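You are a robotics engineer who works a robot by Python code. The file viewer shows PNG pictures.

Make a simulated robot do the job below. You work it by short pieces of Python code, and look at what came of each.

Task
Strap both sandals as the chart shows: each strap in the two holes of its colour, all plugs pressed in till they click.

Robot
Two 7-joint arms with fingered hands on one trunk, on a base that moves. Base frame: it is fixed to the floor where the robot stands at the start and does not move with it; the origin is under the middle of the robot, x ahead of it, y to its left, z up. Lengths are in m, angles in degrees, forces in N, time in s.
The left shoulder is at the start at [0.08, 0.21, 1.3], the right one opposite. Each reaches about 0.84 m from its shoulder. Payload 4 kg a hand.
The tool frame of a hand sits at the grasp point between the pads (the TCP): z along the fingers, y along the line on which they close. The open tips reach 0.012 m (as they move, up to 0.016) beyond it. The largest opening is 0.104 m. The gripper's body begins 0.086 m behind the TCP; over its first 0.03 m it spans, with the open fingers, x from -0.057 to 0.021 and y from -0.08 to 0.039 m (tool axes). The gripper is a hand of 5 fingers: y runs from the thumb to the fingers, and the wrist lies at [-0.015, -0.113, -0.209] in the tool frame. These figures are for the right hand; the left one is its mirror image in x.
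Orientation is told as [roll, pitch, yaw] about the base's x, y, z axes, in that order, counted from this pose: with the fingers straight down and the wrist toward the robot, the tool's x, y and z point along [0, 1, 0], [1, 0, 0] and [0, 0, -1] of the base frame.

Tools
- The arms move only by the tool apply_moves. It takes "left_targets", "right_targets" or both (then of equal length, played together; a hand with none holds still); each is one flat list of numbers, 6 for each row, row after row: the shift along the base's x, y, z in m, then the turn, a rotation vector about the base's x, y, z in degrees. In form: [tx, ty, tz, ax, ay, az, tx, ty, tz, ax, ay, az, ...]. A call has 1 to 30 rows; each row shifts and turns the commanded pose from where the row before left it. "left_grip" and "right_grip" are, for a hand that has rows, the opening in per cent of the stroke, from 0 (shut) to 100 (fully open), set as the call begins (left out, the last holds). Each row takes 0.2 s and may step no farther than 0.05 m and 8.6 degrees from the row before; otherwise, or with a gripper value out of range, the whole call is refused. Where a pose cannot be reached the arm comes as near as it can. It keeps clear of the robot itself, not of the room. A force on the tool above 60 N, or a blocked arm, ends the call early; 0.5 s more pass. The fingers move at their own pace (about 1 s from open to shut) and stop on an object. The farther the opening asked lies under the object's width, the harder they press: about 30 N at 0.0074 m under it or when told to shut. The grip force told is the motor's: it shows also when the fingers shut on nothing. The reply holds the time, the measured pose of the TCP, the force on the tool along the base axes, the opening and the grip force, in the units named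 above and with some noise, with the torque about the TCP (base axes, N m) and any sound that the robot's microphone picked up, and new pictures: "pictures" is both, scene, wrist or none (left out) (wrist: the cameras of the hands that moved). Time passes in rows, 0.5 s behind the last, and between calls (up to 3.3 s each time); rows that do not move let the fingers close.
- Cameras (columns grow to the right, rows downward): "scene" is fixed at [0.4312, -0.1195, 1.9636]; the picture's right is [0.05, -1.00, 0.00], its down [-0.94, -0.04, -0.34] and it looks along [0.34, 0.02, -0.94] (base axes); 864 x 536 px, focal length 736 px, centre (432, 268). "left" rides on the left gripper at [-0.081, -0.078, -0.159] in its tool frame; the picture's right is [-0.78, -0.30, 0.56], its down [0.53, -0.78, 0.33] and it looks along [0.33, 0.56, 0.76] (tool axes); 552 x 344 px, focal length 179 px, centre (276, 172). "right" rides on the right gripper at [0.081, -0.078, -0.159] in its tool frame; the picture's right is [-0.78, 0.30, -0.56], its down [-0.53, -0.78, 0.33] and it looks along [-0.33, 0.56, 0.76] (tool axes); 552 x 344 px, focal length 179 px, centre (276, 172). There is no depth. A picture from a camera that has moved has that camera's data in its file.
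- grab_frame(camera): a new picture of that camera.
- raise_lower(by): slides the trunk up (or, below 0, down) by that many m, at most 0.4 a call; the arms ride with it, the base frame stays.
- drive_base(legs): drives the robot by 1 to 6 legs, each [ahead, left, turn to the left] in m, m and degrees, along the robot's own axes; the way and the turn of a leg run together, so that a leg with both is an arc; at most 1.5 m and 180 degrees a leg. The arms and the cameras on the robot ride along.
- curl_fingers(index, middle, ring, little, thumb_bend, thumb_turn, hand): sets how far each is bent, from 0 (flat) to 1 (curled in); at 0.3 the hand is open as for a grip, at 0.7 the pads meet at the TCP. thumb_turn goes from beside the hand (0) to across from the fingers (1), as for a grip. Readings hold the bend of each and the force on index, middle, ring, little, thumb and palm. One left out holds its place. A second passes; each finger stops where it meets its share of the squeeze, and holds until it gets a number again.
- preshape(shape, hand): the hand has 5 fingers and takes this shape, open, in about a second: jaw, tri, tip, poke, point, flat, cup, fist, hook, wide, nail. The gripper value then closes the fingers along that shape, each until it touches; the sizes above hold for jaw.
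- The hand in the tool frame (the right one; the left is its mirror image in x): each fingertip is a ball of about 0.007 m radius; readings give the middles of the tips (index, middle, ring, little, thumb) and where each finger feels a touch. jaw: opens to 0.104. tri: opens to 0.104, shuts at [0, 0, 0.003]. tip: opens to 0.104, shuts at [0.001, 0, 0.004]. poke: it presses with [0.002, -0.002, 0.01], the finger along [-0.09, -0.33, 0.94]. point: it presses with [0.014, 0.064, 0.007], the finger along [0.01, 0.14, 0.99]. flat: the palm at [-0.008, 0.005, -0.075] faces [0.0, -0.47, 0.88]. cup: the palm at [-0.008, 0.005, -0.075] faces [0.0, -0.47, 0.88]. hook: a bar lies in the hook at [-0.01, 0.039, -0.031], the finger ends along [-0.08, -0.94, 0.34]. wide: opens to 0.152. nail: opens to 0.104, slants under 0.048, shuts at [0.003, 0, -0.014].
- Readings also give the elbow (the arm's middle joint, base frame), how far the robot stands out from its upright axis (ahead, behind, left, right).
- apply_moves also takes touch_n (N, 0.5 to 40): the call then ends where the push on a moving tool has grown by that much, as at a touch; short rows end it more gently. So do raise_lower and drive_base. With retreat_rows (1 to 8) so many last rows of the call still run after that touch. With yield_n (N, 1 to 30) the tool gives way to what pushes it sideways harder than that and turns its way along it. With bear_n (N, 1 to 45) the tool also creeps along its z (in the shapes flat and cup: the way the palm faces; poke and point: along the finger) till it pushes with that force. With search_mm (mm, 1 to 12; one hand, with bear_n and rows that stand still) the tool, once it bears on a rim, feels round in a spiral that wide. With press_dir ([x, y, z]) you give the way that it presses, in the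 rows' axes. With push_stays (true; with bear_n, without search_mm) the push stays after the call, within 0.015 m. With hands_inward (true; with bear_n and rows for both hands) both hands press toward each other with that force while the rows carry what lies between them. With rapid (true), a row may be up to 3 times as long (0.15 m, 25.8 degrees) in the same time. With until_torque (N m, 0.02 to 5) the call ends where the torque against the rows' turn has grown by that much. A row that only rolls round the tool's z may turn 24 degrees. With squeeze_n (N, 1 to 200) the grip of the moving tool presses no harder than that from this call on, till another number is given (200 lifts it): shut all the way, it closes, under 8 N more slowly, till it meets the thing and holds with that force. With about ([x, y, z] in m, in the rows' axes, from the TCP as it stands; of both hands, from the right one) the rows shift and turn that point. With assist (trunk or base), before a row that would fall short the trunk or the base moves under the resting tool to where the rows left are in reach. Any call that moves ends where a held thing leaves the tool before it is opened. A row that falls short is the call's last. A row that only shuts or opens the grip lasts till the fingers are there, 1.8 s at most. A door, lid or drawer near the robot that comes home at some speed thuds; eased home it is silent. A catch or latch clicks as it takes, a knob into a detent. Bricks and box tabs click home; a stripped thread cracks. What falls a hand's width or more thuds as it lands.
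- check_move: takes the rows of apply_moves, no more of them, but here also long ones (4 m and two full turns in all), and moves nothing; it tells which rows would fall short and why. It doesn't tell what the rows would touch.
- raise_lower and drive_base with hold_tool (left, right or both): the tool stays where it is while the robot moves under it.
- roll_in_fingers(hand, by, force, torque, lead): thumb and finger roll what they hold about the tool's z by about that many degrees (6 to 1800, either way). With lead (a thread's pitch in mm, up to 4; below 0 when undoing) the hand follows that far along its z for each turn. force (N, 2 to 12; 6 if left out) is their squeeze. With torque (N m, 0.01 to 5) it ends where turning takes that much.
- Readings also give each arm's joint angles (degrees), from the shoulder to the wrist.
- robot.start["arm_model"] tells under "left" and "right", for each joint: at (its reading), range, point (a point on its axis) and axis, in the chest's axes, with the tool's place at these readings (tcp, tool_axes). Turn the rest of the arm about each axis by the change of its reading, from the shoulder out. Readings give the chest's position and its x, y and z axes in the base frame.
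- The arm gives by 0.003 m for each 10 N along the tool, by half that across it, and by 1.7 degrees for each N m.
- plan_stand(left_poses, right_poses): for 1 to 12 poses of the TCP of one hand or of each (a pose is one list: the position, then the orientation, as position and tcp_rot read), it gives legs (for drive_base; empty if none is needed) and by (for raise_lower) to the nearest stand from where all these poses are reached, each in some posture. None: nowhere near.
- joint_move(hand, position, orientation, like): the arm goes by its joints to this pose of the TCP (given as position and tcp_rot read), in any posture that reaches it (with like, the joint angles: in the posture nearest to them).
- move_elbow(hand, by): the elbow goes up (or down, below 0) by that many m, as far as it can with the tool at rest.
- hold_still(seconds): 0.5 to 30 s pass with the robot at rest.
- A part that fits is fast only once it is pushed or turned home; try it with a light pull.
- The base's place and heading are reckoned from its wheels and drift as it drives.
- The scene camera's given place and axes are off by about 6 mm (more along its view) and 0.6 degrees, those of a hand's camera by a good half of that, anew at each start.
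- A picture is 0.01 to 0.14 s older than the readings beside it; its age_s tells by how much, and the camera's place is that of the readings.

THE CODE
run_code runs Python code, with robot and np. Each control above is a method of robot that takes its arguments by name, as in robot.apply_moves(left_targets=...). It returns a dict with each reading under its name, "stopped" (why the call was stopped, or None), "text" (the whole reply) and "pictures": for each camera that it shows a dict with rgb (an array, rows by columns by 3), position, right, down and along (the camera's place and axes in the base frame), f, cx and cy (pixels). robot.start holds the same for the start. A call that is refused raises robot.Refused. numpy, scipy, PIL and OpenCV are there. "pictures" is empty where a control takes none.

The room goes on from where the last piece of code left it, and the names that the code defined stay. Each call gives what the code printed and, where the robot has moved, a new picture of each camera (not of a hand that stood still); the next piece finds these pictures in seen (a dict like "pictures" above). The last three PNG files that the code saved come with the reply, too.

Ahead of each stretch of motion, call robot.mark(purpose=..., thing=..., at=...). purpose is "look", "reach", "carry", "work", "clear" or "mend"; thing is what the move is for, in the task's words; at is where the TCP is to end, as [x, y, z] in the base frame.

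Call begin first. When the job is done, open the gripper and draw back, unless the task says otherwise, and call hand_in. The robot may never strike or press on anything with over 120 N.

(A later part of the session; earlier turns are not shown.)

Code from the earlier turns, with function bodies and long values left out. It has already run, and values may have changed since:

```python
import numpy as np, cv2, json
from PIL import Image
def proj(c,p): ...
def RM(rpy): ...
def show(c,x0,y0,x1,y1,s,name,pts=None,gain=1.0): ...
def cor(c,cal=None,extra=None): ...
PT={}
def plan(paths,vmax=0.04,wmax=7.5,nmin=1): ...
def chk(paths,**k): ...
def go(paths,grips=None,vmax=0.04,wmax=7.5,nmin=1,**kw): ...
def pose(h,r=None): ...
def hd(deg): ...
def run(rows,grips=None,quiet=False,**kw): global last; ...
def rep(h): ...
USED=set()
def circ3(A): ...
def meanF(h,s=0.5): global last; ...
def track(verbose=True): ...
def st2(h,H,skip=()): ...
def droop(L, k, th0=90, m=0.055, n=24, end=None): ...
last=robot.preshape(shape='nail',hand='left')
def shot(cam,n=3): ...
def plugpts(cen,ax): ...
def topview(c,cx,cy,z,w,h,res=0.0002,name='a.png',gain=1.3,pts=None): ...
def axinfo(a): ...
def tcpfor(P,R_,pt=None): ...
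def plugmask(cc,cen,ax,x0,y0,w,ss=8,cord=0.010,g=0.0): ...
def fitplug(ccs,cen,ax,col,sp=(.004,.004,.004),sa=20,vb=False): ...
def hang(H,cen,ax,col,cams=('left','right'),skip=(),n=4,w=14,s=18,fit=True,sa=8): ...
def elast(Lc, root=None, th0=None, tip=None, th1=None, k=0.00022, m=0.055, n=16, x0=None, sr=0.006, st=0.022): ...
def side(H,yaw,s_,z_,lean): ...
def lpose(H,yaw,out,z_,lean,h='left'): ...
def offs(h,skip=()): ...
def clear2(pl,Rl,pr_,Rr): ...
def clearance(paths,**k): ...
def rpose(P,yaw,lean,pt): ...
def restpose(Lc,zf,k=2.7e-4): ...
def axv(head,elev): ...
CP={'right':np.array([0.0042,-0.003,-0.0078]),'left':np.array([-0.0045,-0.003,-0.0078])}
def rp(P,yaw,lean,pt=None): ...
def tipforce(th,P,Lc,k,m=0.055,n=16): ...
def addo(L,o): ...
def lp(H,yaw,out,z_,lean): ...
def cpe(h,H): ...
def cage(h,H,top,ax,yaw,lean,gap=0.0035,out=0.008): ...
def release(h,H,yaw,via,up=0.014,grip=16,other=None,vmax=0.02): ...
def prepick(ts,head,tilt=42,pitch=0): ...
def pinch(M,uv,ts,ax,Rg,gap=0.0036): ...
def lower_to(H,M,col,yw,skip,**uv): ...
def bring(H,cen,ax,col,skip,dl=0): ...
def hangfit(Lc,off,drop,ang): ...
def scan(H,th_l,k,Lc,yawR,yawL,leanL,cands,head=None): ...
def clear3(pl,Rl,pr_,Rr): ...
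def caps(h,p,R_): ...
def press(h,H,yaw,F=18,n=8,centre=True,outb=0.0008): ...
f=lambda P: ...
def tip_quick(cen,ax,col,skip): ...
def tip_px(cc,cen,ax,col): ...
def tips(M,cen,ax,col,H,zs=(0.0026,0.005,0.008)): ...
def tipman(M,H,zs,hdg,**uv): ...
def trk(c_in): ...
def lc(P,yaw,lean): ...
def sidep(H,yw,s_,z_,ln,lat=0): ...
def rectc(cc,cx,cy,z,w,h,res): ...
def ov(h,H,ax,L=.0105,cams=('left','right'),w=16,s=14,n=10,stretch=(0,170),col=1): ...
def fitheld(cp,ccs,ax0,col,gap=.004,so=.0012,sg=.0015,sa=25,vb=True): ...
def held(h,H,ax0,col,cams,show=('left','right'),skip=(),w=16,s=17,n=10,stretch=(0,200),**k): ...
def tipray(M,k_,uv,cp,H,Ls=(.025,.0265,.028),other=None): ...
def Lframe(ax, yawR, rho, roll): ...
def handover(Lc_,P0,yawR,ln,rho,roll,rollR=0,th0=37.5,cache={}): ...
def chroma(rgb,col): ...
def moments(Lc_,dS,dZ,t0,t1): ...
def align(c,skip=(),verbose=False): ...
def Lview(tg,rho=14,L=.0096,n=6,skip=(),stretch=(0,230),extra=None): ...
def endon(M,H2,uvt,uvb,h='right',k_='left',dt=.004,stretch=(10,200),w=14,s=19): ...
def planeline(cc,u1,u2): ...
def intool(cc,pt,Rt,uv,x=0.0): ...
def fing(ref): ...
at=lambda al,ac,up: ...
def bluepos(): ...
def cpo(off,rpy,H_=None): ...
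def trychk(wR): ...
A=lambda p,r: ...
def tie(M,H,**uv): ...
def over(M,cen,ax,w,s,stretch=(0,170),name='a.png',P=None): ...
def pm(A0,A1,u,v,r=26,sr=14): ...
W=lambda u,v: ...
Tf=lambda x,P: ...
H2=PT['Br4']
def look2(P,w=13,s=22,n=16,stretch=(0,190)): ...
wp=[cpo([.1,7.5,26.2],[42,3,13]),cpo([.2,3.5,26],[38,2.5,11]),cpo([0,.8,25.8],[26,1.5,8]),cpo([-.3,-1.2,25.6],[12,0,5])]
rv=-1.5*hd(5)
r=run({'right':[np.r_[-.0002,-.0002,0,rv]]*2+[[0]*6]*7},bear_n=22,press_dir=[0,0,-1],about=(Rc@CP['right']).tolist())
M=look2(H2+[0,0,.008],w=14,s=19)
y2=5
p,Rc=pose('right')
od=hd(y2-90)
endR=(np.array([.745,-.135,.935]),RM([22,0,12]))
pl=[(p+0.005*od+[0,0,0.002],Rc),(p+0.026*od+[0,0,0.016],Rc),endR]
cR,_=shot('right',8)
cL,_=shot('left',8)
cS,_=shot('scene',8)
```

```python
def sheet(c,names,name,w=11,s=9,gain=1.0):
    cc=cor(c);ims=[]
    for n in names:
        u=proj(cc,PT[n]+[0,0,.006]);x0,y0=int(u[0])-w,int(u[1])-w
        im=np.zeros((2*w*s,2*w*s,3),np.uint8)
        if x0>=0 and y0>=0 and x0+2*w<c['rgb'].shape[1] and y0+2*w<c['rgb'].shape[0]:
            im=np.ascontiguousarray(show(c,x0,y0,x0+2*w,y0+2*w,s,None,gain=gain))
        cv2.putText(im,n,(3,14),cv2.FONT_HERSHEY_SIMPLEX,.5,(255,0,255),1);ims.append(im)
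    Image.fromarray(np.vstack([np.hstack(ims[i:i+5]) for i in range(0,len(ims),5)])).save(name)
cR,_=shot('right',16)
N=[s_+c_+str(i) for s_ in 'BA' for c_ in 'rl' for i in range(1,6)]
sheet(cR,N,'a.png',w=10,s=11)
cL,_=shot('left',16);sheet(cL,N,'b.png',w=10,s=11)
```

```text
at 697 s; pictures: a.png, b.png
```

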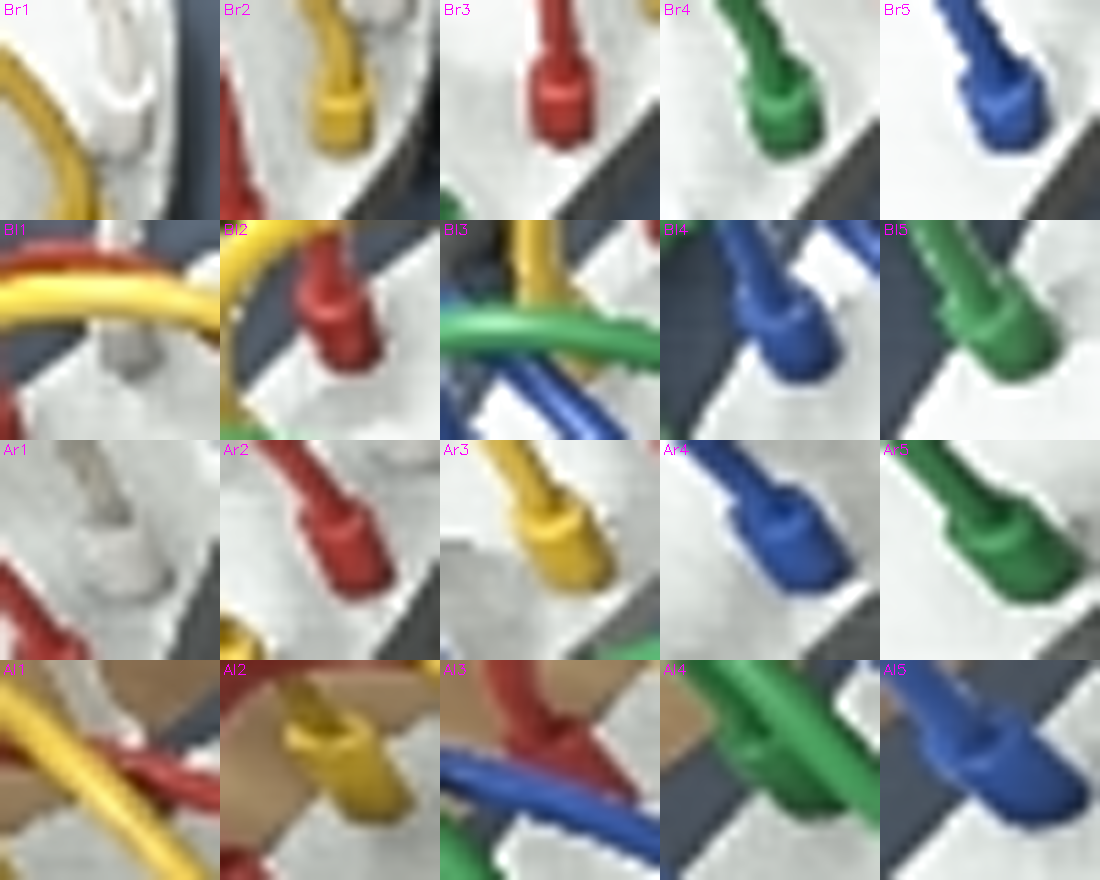

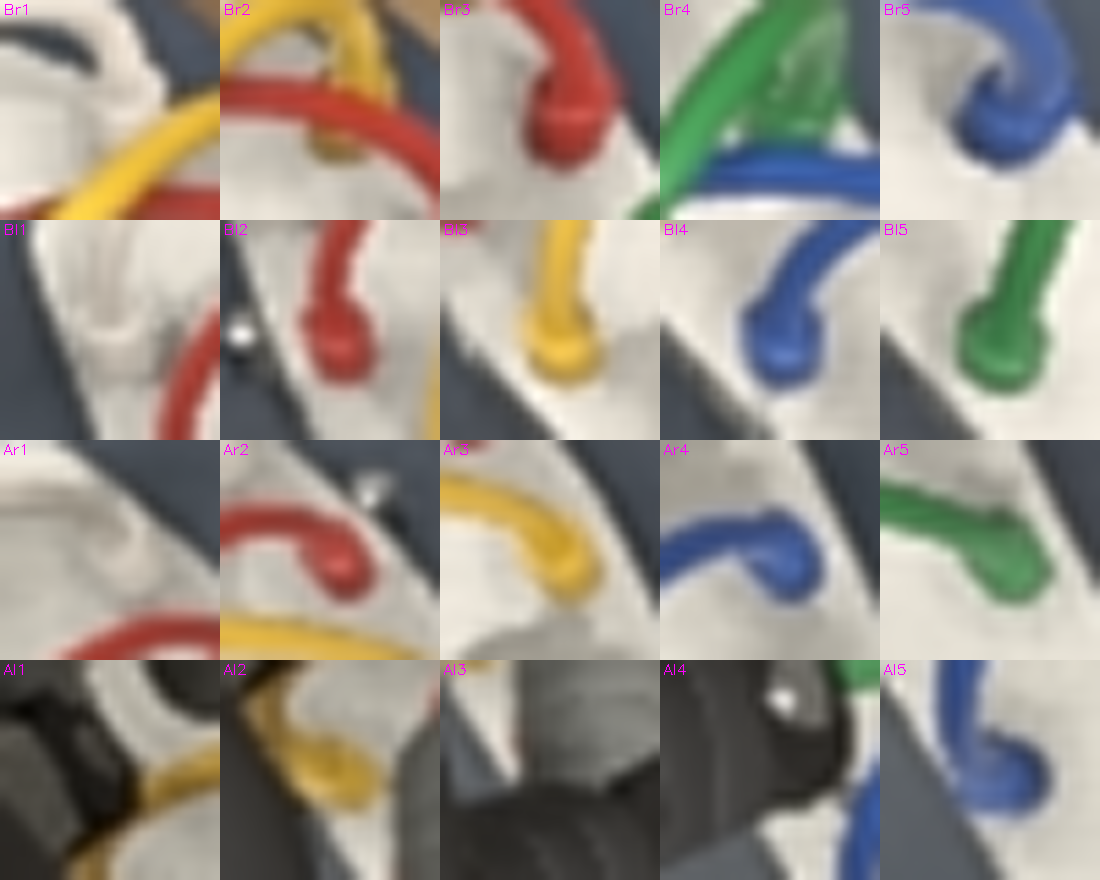

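```python
pL_,RL_=pose('left')
endL=(np.array([.70,.33,.965]),RM([-24,0,0]));endR=(np.array([.70,-.19,.985]),RM([22,0,12]))
paths={'left':[(pL_+[-.005,.04,.025],RL_),endL],'right':[endR]}
pl=plan(paths,vmax=.03,wmax=5);r=robot.check_move(**{h+'_targets':v[0].ravel().tolist() for h,v in pl.items()});print(r['text'][:120])
if r['text'].startswith('every row'):
    robot.mark(purpose='clear',thing='sandals',at=endL[0].tolist())
    go(paths,grips={'left':100,'right':100},vmax=.03,wmax=5)
    cL,_=shot('left',16);sheet(cL,[s_+c_+str(i) for s_ in 'AB' for c_ in 'lr' for i in range(1,6)],'a.png',w=10,s=11)
    cS,_=shot('scene',10);show(cS,70,20,450,445,2.6,'b.png')
```

```text
every row is in reach
left fingertips at the last pose, as now bent (base frame): [[0.717, 0.332, 0.978], [0.697, 0.357,
t699.4 left [0.7017 0.3309 0.9627] [-24.   -0.1  -0.3] F [0.5, 0.1, 0.6] w 0.0989 gf 0.1 tips [-0.2, 58.2, 1.4] [-0.2, -58.5, 2.3] ff [0.1, 0.1, 0.0, 0.0, 0.0, 0.0] touch None
t699.4 right [ 0.6986 -0.1891  0.9842] [22.   0.1 12.2] F [0.5, 0.7, 0.7] w 0.1033 gf 0.1 tips [-0.4, 57.8, 2.4] [0.7, -59.1, 1.7] ff [0.1, 0.0, 0.0, 0.0, 0.0, 0.0] touch None
at 699 s; pictures: scene, right, left, a.png, b.png
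```

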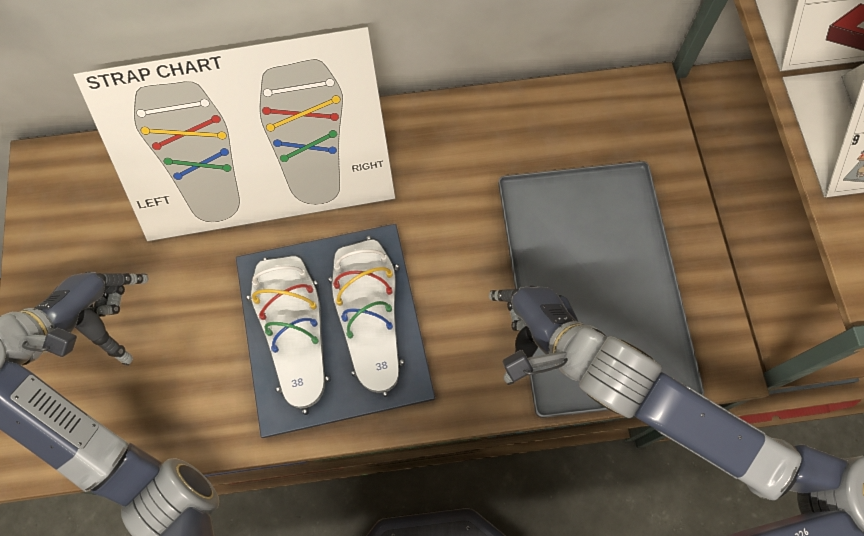

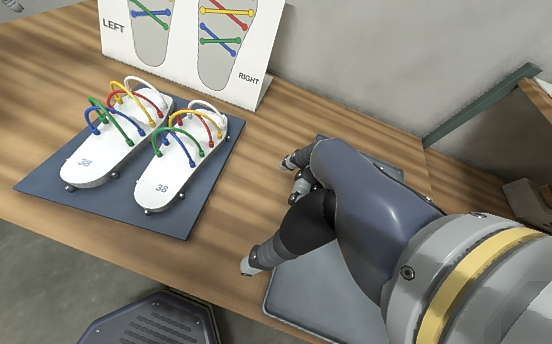

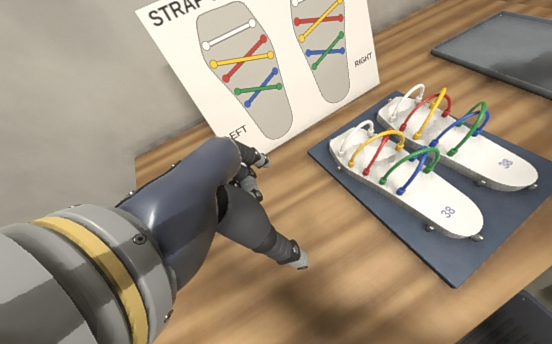

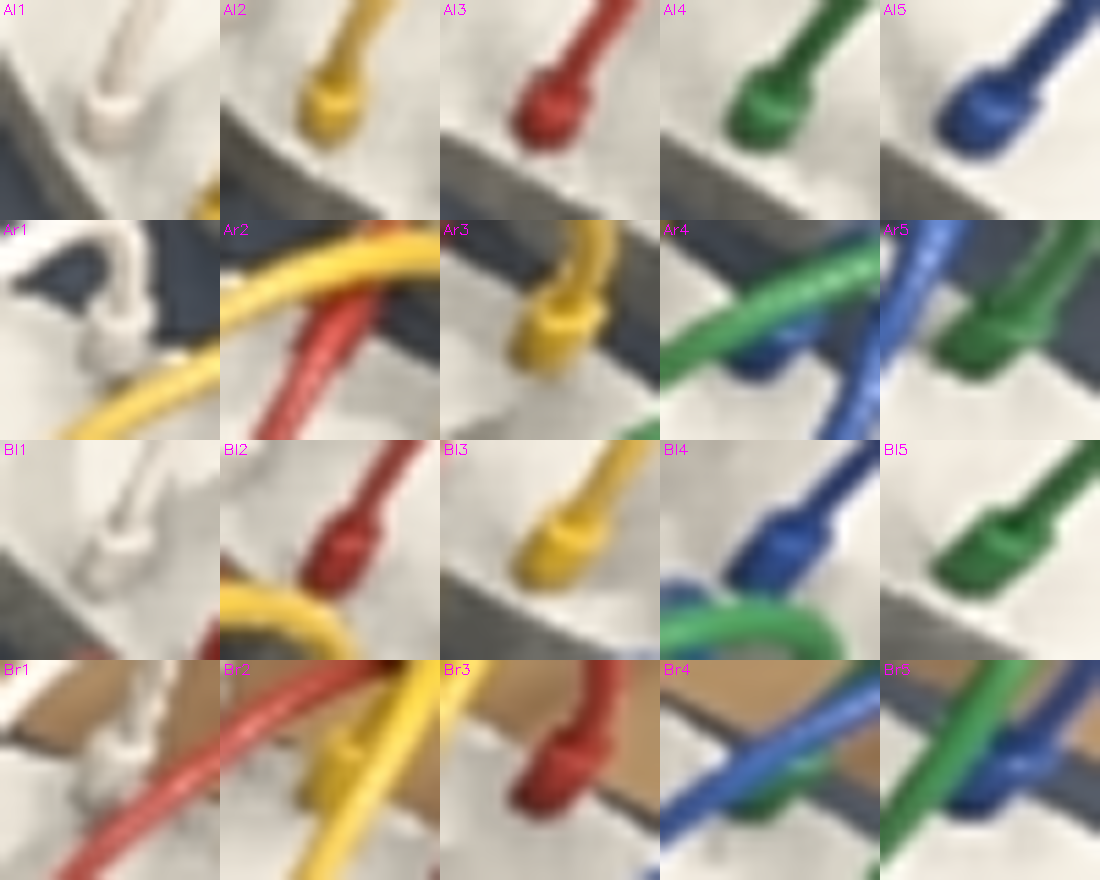

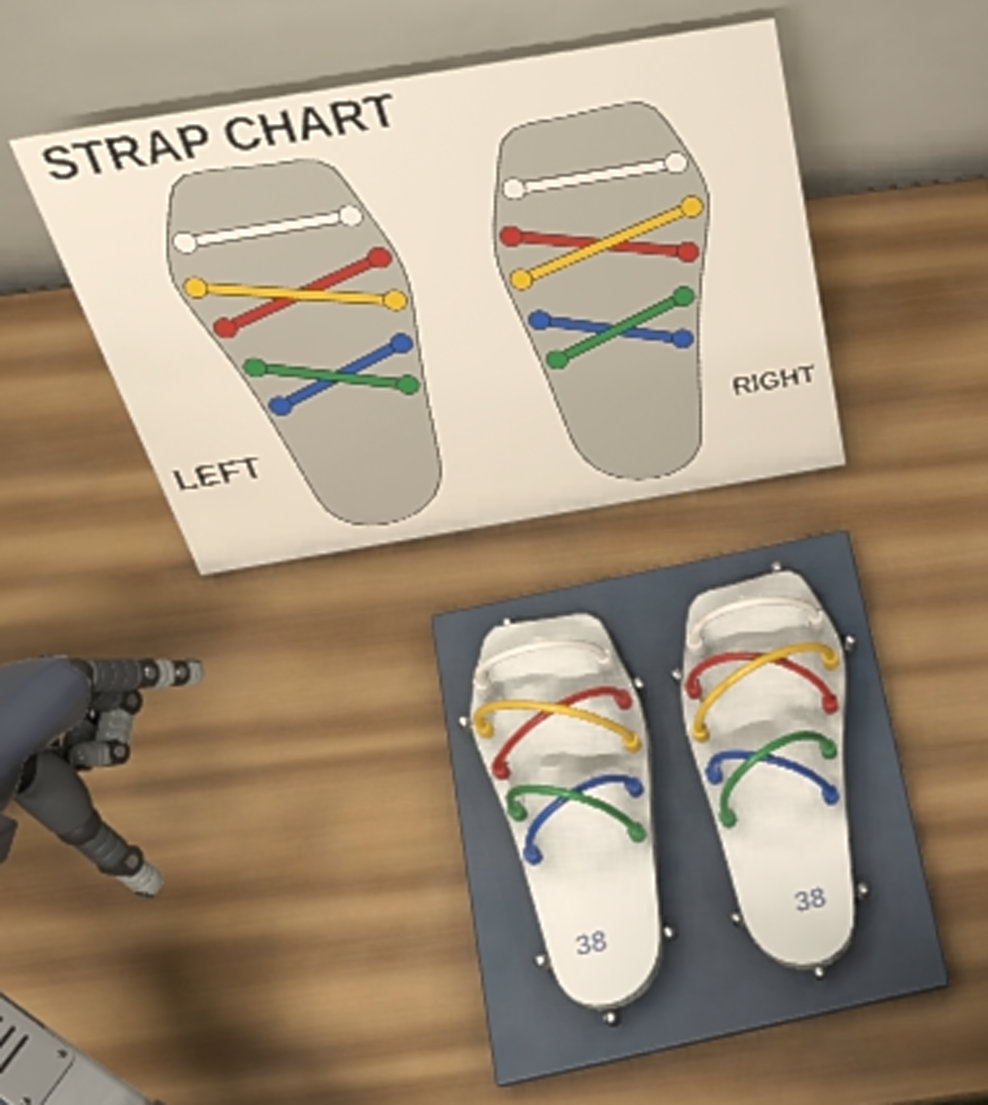

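Request:
hand_in()

```text
Handed in.
```

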